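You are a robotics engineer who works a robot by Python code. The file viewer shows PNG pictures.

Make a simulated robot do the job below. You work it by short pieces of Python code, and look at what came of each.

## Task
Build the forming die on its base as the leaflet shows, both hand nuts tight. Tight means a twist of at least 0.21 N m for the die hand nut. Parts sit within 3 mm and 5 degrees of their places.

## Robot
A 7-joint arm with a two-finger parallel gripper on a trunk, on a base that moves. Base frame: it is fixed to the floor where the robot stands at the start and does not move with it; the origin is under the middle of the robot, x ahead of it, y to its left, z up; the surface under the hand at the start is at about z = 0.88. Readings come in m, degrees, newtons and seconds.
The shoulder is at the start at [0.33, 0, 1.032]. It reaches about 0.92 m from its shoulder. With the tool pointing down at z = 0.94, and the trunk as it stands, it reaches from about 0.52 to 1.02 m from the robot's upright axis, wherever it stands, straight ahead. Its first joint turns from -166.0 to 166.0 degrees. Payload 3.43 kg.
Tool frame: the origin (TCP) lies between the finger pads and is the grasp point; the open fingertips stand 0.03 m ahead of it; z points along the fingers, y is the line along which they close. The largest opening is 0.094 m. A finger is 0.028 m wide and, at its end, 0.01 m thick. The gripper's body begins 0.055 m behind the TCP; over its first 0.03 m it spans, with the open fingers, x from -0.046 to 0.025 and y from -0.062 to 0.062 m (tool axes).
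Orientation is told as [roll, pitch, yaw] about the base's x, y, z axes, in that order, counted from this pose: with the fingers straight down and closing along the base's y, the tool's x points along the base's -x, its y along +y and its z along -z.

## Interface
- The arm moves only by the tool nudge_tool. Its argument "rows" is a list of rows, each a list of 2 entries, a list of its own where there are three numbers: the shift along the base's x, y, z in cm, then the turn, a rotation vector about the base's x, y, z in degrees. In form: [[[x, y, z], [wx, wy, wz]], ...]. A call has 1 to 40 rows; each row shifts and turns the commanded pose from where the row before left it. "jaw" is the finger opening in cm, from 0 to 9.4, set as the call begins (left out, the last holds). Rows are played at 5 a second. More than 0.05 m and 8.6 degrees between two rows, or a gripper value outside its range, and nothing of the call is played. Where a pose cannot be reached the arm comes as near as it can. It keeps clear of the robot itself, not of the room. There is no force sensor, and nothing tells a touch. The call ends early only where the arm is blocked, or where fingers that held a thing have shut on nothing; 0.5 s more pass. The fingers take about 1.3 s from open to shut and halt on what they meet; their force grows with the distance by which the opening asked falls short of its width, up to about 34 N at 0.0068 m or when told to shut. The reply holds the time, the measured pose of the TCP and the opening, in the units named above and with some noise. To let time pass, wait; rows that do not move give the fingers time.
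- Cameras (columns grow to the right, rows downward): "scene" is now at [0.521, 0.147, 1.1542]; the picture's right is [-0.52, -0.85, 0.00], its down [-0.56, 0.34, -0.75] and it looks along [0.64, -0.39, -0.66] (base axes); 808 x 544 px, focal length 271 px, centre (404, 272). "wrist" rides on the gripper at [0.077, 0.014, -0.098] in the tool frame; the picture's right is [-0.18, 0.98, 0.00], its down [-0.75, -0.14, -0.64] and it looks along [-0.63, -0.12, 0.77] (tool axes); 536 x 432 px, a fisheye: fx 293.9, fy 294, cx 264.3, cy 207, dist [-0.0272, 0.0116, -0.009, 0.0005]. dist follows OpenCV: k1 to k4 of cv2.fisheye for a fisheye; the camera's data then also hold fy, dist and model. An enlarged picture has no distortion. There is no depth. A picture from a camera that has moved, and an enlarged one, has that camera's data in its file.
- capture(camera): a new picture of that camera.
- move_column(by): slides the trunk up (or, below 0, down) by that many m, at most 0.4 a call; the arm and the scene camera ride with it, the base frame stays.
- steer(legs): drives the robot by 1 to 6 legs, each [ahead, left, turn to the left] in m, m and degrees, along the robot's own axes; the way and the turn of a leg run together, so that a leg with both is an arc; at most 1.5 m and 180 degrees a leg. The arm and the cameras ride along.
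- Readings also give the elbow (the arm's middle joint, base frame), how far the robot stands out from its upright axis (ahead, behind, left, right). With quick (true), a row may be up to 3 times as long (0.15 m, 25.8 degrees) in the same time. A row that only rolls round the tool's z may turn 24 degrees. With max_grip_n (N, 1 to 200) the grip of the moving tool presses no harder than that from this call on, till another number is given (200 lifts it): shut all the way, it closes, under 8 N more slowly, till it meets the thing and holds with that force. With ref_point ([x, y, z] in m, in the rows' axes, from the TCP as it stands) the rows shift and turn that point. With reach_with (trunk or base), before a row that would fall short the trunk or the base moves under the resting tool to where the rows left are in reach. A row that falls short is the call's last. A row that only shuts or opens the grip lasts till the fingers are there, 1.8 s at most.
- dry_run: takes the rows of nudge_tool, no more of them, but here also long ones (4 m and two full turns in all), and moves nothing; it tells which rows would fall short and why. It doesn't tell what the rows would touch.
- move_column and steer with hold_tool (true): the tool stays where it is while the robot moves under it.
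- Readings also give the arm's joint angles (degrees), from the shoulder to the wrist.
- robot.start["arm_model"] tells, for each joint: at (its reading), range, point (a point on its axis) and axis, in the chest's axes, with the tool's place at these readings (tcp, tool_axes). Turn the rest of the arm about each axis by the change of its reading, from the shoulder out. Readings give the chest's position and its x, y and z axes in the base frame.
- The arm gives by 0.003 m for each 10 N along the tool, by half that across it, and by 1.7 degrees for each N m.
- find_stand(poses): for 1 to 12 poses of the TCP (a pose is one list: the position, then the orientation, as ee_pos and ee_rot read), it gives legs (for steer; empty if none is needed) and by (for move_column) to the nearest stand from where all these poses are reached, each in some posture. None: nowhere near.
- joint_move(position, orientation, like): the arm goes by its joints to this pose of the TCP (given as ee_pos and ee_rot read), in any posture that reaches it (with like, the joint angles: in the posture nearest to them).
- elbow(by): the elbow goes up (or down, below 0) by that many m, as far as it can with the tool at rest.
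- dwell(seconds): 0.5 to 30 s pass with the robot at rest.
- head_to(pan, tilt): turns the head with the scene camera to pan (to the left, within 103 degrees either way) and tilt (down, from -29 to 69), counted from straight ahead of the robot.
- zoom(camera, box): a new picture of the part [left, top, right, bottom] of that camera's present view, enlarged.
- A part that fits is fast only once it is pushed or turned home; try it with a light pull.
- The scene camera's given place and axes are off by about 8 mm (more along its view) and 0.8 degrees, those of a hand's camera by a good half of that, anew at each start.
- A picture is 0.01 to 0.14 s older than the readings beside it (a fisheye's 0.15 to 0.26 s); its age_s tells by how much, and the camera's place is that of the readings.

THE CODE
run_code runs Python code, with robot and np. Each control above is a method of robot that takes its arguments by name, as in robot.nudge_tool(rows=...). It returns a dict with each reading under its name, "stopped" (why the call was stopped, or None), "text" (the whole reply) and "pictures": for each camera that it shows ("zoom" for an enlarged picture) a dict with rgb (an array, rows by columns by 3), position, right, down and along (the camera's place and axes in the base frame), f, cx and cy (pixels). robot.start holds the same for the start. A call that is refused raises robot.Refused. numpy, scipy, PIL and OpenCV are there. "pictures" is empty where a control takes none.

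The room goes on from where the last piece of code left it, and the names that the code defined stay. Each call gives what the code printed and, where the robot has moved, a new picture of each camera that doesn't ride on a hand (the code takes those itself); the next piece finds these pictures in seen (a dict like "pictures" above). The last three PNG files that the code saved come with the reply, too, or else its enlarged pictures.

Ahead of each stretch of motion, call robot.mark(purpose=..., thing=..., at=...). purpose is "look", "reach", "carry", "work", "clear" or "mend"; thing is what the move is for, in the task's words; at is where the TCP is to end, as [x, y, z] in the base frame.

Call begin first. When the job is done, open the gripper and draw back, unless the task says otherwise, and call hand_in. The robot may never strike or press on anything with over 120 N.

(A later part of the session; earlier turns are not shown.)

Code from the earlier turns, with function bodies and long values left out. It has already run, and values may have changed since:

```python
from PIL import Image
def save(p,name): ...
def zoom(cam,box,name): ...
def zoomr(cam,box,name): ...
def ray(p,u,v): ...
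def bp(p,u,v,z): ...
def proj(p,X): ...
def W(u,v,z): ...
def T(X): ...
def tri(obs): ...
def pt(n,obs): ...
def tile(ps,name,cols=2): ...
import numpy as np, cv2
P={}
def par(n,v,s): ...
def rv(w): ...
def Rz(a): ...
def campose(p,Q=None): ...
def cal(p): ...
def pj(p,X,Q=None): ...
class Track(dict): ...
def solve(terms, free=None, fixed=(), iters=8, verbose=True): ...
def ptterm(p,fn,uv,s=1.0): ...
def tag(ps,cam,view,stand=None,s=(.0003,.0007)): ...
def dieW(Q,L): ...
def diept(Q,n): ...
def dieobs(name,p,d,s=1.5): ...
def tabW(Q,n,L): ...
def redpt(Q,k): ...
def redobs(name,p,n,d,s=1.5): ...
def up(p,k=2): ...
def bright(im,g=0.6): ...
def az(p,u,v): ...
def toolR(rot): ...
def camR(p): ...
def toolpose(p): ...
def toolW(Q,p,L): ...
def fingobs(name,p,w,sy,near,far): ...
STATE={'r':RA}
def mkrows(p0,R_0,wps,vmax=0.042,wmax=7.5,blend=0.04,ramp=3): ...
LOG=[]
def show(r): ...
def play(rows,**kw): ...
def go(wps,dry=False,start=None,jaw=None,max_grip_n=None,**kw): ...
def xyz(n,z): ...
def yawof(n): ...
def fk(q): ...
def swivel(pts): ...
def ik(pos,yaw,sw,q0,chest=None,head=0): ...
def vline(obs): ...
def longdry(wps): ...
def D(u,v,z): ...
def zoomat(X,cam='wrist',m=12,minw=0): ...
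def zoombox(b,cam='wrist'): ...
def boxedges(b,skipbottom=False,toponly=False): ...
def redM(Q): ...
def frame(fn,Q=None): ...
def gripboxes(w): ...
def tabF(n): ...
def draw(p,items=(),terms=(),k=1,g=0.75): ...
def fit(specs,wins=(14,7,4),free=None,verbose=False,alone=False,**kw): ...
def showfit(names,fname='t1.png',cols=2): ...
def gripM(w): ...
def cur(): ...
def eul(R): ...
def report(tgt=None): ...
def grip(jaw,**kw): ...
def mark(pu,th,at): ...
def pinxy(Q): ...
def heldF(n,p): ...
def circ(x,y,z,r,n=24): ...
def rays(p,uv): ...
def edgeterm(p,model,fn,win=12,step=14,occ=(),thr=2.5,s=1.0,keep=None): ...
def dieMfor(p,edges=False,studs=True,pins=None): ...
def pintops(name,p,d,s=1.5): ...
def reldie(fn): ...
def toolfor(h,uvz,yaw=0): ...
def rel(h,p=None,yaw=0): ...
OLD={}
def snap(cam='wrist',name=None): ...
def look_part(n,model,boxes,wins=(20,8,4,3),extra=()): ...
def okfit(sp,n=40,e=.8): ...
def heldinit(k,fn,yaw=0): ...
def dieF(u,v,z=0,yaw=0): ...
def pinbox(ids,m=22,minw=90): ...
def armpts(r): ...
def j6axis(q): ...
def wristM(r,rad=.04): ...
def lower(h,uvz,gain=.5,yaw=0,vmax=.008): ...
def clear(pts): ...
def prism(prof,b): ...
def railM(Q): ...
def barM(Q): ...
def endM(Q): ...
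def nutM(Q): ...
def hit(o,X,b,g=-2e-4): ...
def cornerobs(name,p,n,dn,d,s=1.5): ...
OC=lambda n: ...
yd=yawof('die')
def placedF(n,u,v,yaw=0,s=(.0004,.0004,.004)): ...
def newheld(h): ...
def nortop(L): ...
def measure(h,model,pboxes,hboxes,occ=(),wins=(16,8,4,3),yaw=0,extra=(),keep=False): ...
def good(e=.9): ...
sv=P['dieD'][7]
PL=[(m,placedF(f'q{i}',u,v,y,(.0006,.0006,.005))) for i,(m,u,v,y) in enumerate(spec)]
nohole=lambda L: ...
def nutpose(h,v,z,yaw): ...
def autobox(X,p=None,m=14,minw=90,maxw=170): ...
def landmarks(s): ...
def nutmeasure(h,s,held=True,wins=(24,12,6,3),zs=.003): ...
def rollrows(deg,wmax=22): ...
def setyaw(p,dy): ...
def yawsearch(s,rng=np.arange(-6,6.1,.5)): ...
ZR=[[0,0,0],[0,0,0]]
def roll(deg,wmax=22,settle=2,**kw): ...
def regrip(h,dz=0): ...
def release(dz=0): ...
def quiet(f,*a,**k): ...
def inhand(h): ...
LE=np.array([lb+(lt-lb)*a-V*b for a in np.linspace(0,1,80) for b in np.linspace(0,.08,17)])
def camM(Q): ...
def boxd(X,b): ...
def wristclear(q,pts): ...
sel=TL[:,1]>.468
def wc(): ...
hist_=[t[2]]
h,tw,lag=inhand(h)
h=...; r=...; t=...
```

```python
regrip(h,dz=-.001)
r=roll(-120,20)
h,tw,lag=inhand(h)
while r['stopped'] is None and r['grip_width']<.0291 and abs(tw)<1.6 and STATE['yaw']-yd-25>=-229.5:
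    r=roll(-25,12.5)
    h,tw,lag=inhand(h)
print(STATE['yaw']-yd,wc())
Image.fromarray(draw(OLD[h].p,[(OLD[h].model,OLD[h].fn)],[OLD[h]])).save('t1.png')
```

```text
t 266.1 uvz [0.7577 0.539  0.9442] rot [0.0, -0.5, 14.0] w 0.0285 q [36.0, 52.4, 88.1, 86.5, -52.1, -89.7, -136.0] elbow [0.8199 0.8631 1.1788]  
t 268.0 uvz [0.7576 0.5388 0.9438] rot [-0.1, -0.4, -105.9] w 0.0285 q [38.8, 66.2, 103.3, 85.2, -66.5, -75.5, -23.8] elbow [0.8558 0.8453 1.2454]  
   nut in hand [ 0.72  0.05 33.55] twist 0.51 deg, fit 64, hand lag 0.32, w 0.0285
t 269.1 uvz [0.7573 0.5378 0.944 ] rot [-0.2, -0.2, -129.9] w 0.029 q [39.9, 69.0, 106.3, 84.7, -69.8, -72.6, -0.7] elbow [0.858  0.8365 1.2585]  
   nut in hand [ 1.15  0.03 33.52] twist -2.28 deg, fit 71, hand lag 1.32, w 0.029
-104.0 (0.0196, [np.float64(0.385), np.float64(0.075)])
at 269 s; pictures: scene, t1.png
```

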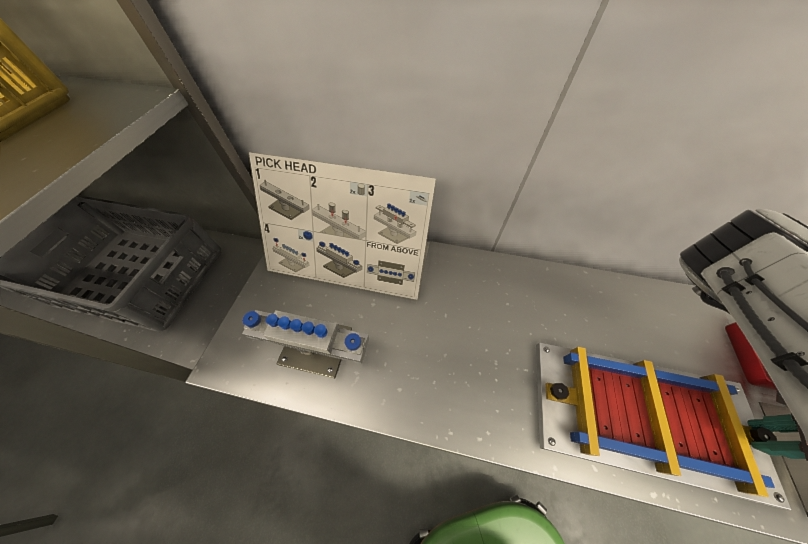

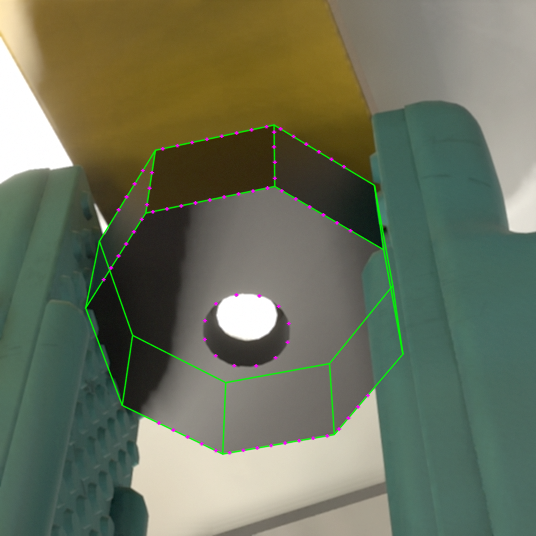

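```python
ny0_=r['ee_rot'][2]-tw
r=roll(-7,7,settle=2)
h,tw,lag=inhand(h)
print('nut yaw before/after',ny0_,r['ee_rot'][2]-tw)
Image.fromarray(draw(OLD[h].p,[(OLD[h].model,OLD[h].fn)],[OLD[h]])).save('t1.png')
pw=snap('wrist','w.png')
```

```text
t 270.0 uvz [0.7571 0.5377 0.9439] rot [-0.2, -0.2, -137.0] w 0.0301 q [40.1, 69.4, 106.7, 84.7, -70.1, -72.3, 6.1] elbow [0.8617 0.8338 1.2608]  
   nut in hand [ 1.26  0.04 33.4 ] twist -8.51 deg, fit 74, hand lag 1.22, w 0.0301
nut yaw before/after -127.61528852990017 -128.48971747290938
at 270 s; pictures: scene, t1.png, w.png
```

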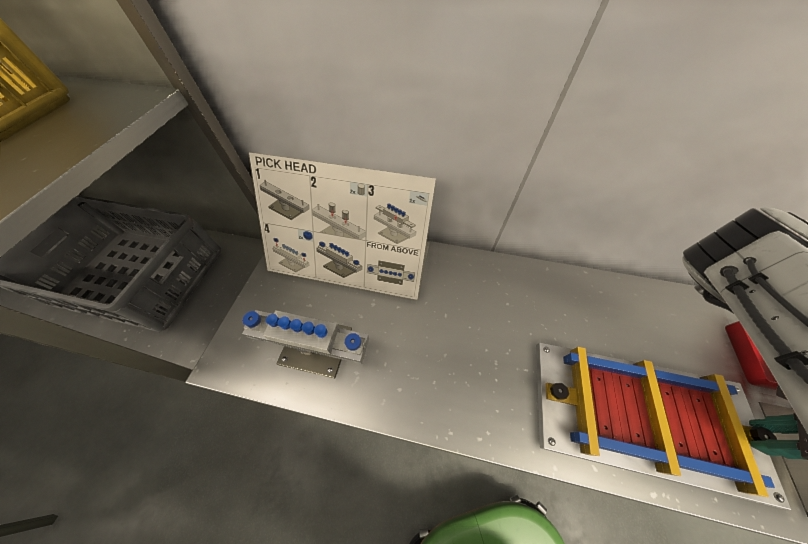

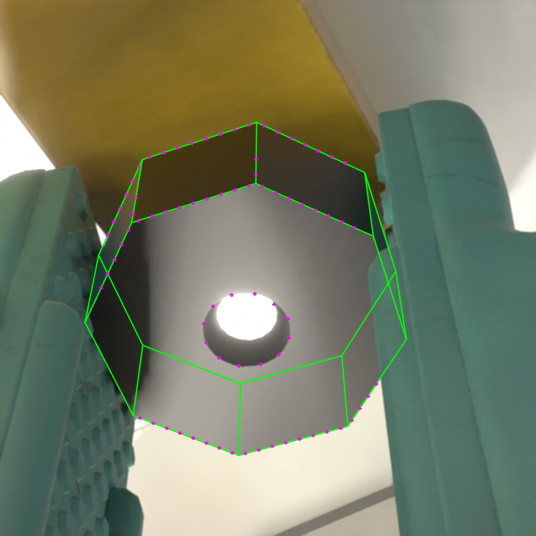

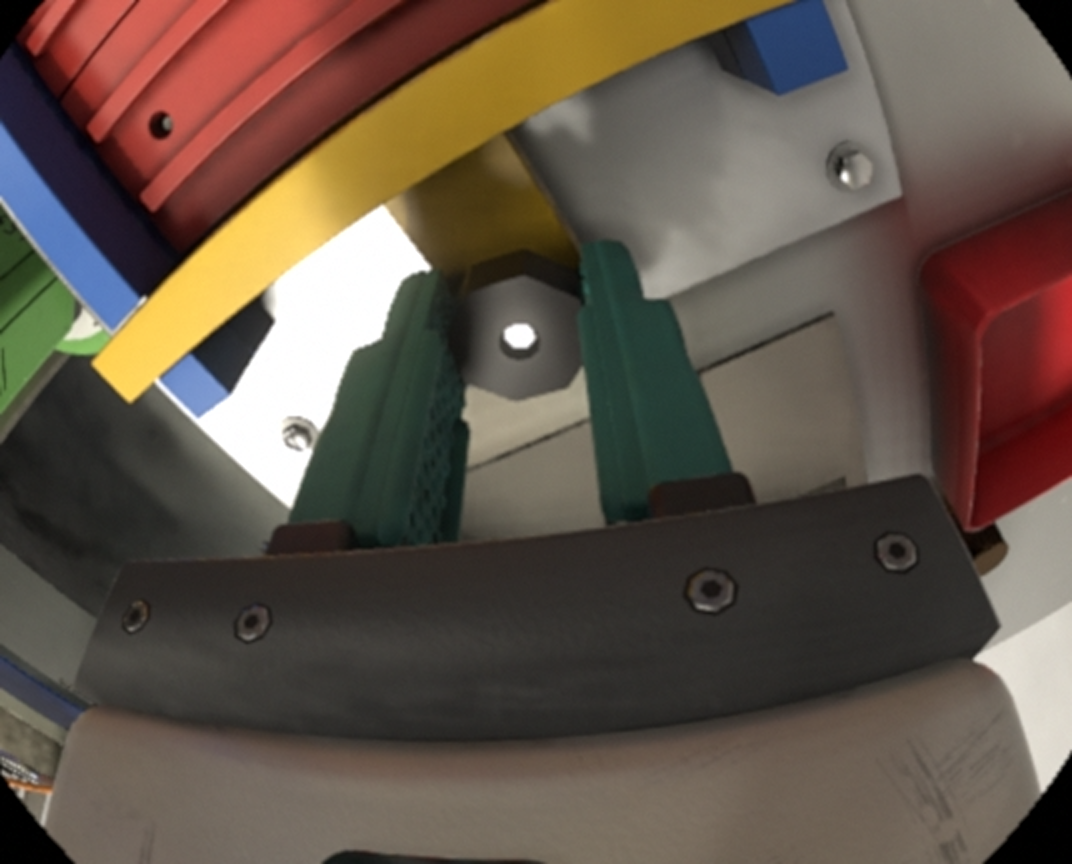

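```python
end_=D(.09,-sv+.14,.20)
mark('clear','right die hand nut',end_)
ny1_=r['ee_rot'][2]-tw
r=grip(4.4)
h,tw,lag=inhand(h)
print('nut yaw held/free',ny1_,r['ee_rot'][2]-tw)
h,t=quiet(nutmeasure,h,-1,held=False)
for i_,(m_,fn_) in enumerate(PL):
    X_=np.vstack([fn_(P,np.array([e[0],e[1]])) for e in m_(P)[0]]);TT_=T(X_)
    print(i_,TT_.min(0),TT_.max(0))
yw_=STATE['yaw']
wps_=[(D(0,-sv+.002,.068),yw_),(D(.005,-sv+.012,.105),yw_),(end_,yw_)]
rows=mkrows(*cur(),wps_)
print(np.round(np.array(rows).reshape(-1,6),2));print(robot.dry_run(rows=rows)['text'])
```

```text
t 271.0 uvz [0.7573 0.5377 0.9436] rot [0.0, -0.2, -137.9] w 0.044 q [40.2, 69.4, 106.8, 84.6, -70.2, -72.2, 7.2] elbow [0.8591 0.8322 1.2571]  
   nut in hand [ 1.07 -0.23 33.09] twist -9.47 deg, fit 103, hand lag 0.32, w 0.044
nut yaw held/free -128.48971747290938 -128.42780027177463
n1_119 [   1.07   -0.22   33.09   -1.85    0.79 -165.78] +- [0.2  0.11 0.25 5.98 5.95 8.34]
  NUT from stud axis/base mm [-0.53  0.05 10.26] tilt [-0.02  0.13] yaw -101.4 | tool [-0.65 -0.94 43.35] yaw -110.86
0 [0.6918 0.7848 0.8987] [0.8217 0.8407 0.9122]
1 [0.6918 0.7282 0.8987] [0.8216 0.7841 0.9122]
2 [0.6925 0.5971 0.8987] [0.8223 0.653  0.9122]
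3 [0.6924 0.654  0.8987] [0.8223 0.71   0.9122]
4 [0.823  0.5642 0.8987] [0.84   0.8736 0.9319]
5 [0.6749 0.5639 0.8987] [0.6918 0.8734 0.9319]
6 [0.6597 0.7106 0.8987] [0.8552 0.7274 0.9318]
7 [0.6604 0.5225 0.8987] [0.856  0.5953 0.9318]
8 [0.6595 0.8418 0.8987] [0.8551 0.9148 0.9318]
[[ 0.08  0.1   1.07  0.04 -0.07 -0.06]
 [ 0.3   0.27  2.11  0.04 -0.08 -0.07]
 [ 1.17  0.76  2.85  0.   -0.01 -0.01]
 [ 2.58  1.47  2.29  0.    0.    0.  ]
 [ 2.79  1.56  1.98  0.    0.    0.  ]
 [ 2.79  1.56  1.98  0.    0.    0.  ]
 [ 2.39  1.34  1.7   0.    0.    0.  ]
 [ 1.6   0.89  1.13  0.    0.    0.  ]
 [ 0.8   0.45  0.56  0.    0.    0.  ]]
every row is in reach
at 271 s; pictures: scene, t1.png
```

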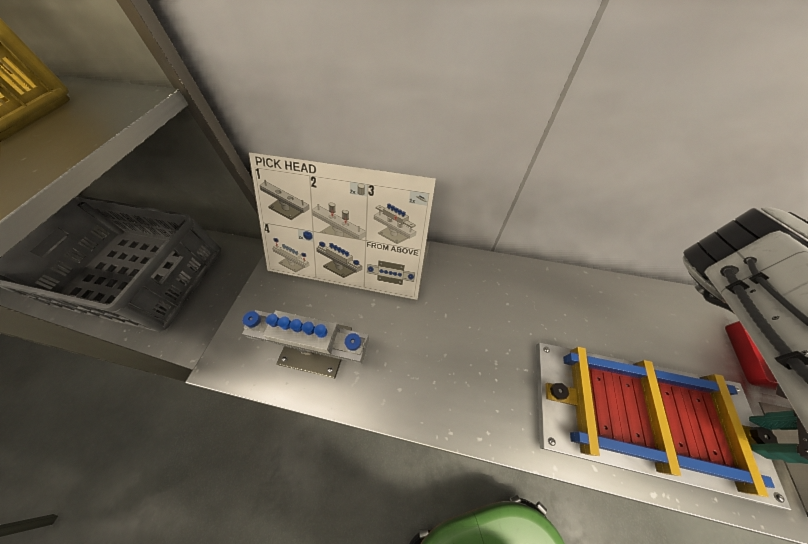

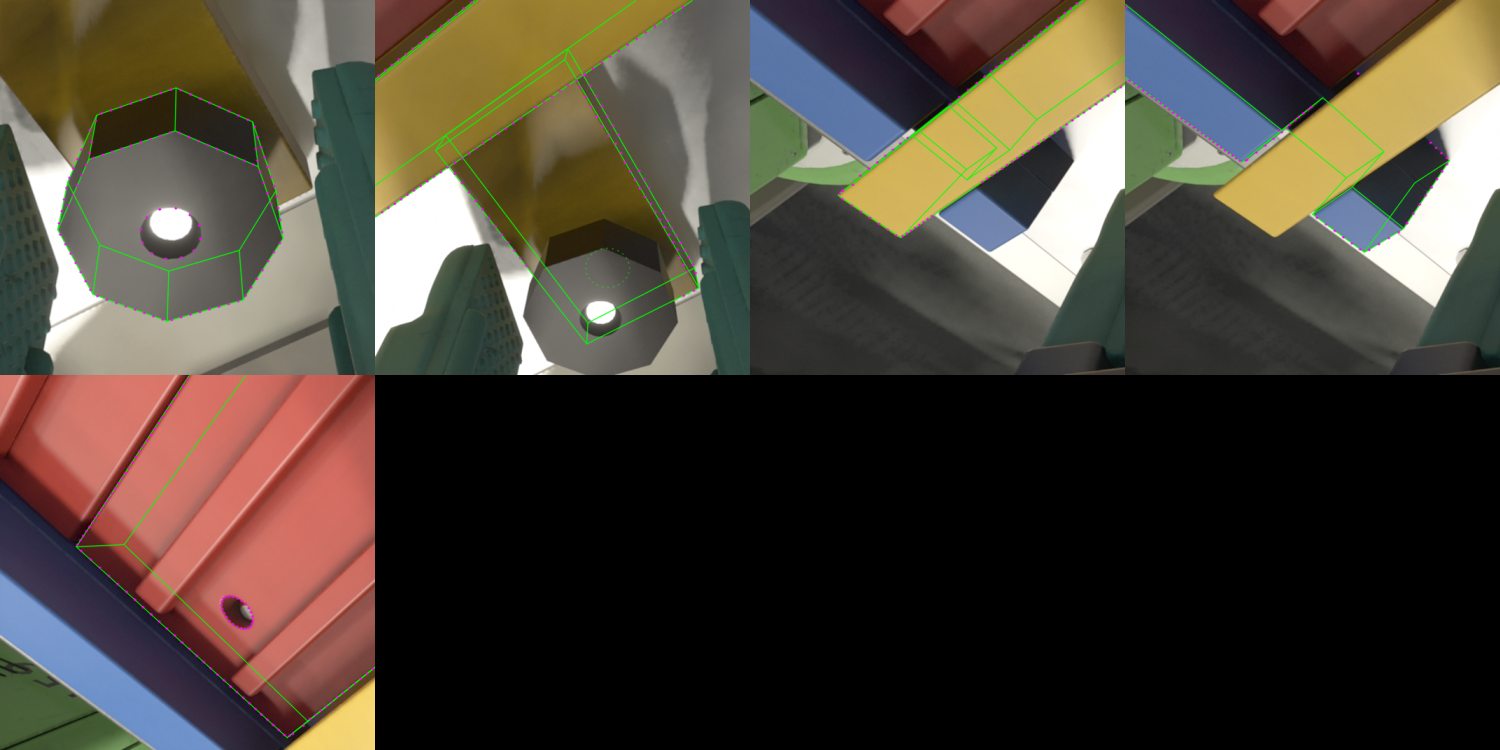

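```python
zA_=zoombox([510,320,808,520],'scene')
rows=[[x[0],[0,0,0]] for x in rows]+[ZR]
r=play(rows)
pw=snap('wrist','w.png');ps=snap('scene')
zB_=zoombox([510,320,808,520],'scene');Image.fromarray(cv2.resize(zB_['rgb'],None,fx=1.6,fy=1.6,interpolation=cv2.INTER_CUBIC)).save('s.png')
import glob,os
print(sorted(glob.glob('*.png'),key=os.path.getmtime),os.getcwd())
```

```text
t 273.2 uvz [0.8462 0.6799 1.0989] rot [0.0, -0.3, -138.0] w 0.044 q [12.8, 85.5, 101.7, 107.6, -82.2, -80.0, 16.6] elbow [0.8988 1.0033 1.3646]  
['z0.png', 'z6.png', 'z2.png', 'z1.png', 't2.png', 'w0.png', 'z.png', 't1.png', 'w.png', 's.png'] /workdir/runs/start0
at 273 s; pictures: scene, w.png, s.png
```

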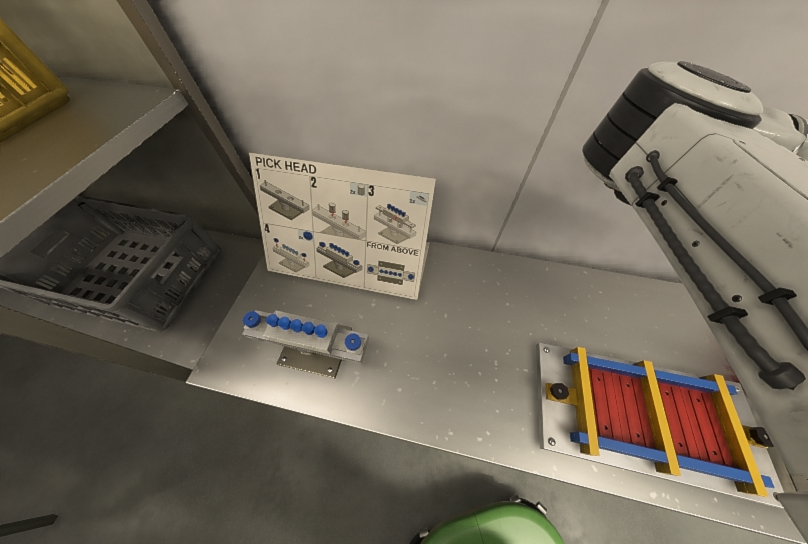

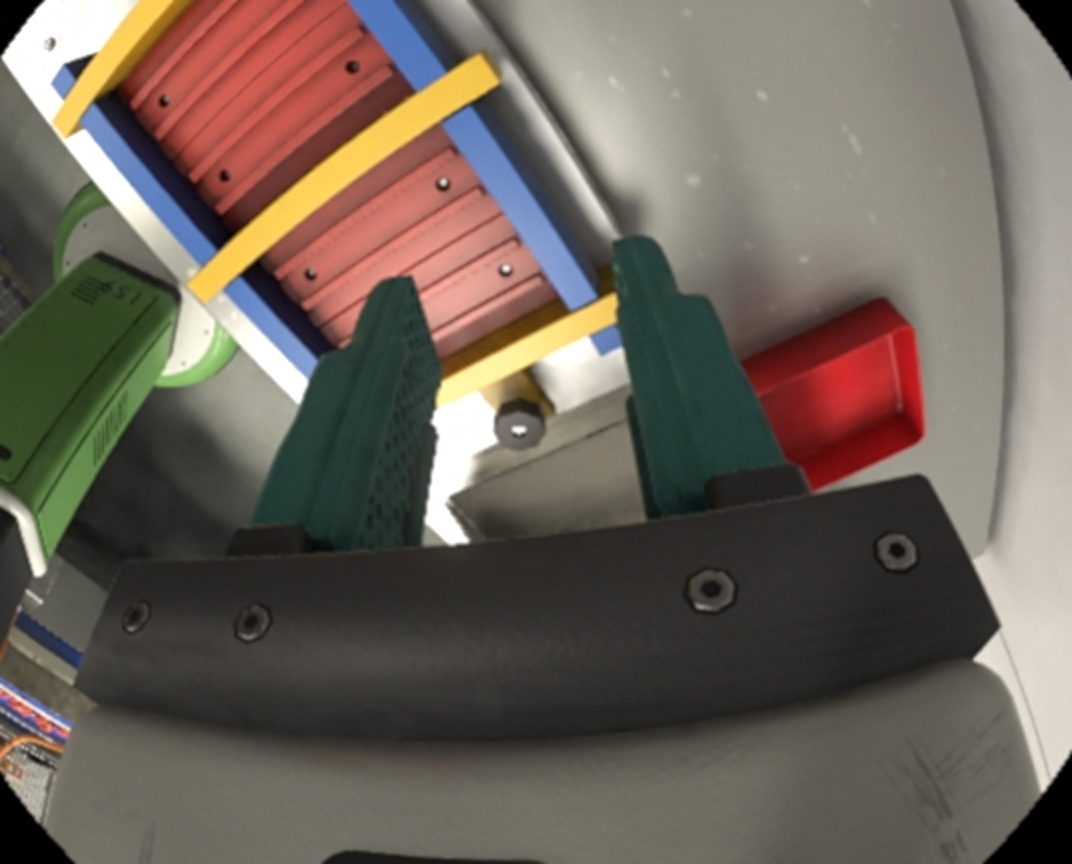

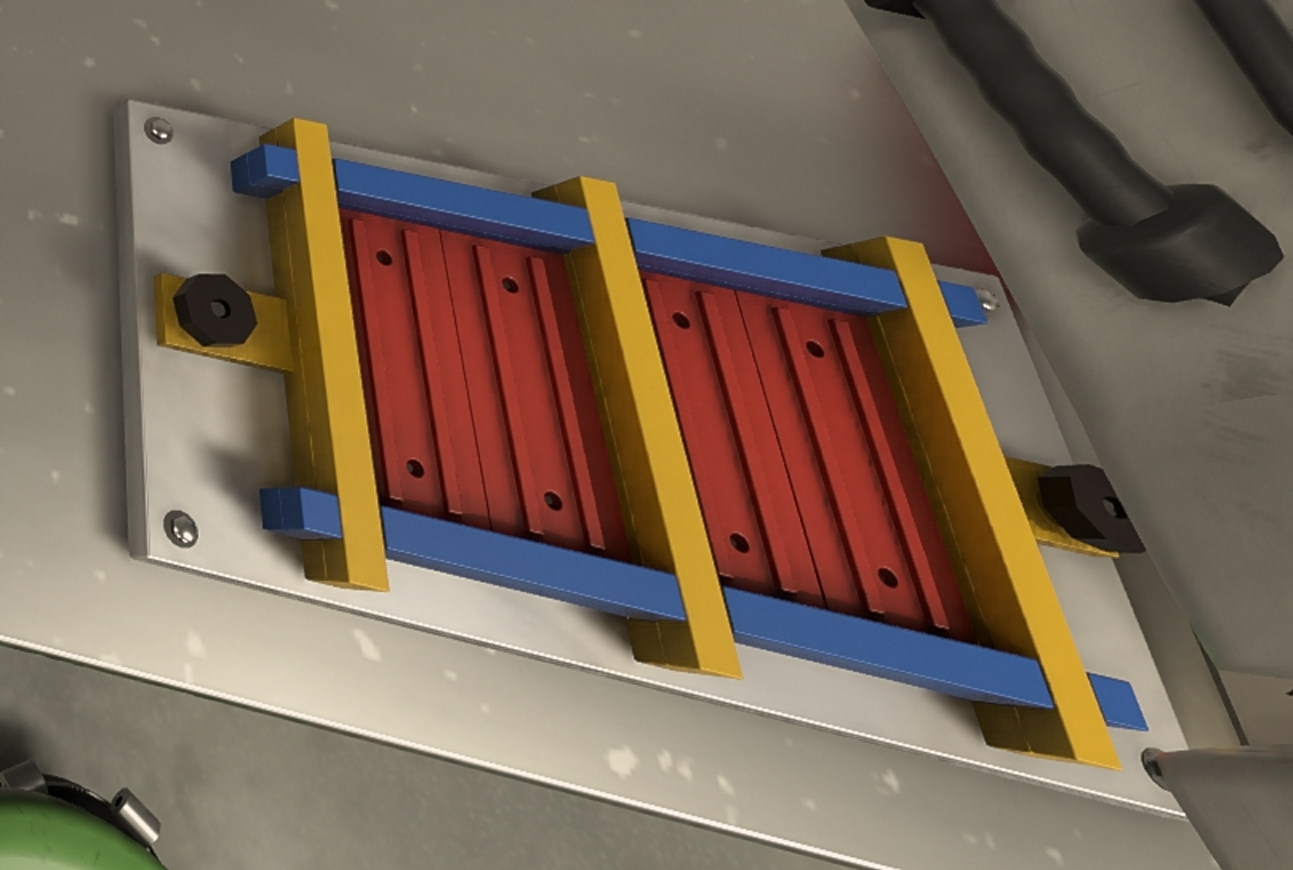

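```python
o1_=draw(zB_,PL)
zc_=zoombox([150,130,370,307]);o2_=draw(zc_,PL)
for m_ in pj(zc_,LE[sel]):
    if np.abs(m_).max()<5000: cv2.circle(o2_,tuple(np.round(m_).astype(int).tolist()),2,(255,0,255),-1)
Image.fromarray(np.hstack([o1_[:536],o2_[:536]])).save('t1.png')
Image.fromarray(cv2.resize(robot.start['pictures']['scene']['rgb'],None,fx=1.8,fy=1.8,interpolation=cv2.INTER_CUBIC)).save('t2.png')
```

```text
at 273 s; pictures: t1.png, t2.png
```

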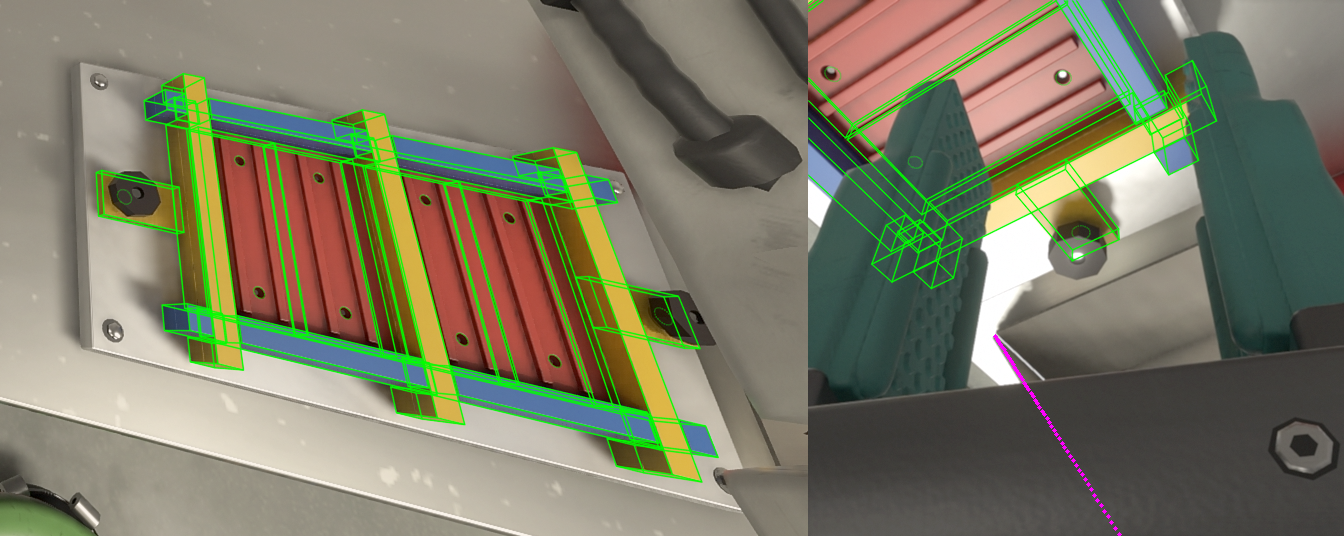

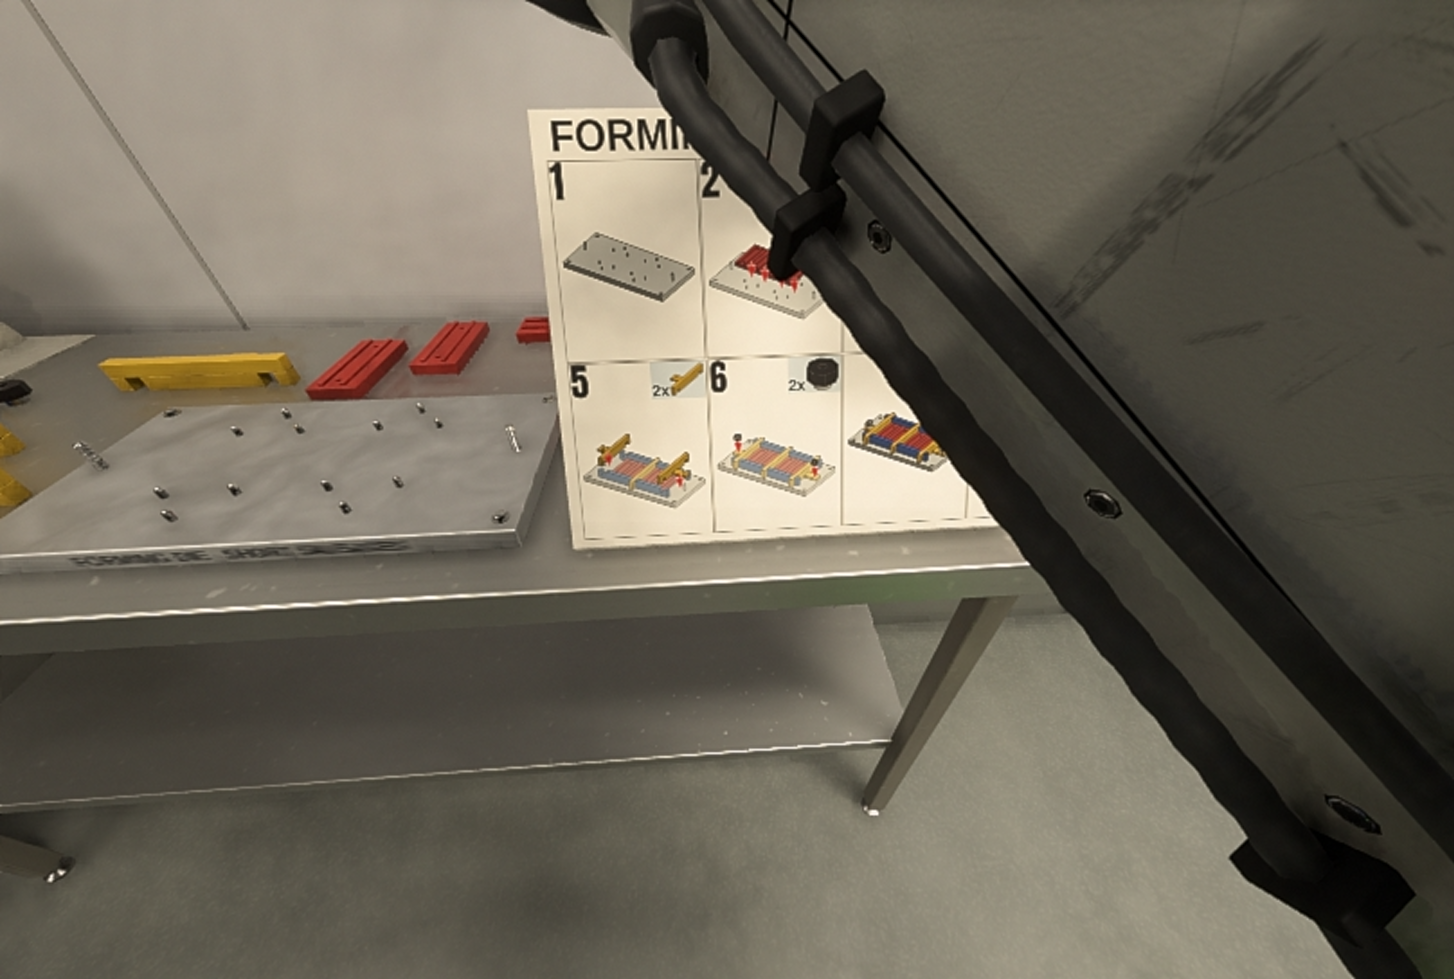

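Request:
hand_in()

```text
Handed in.
```

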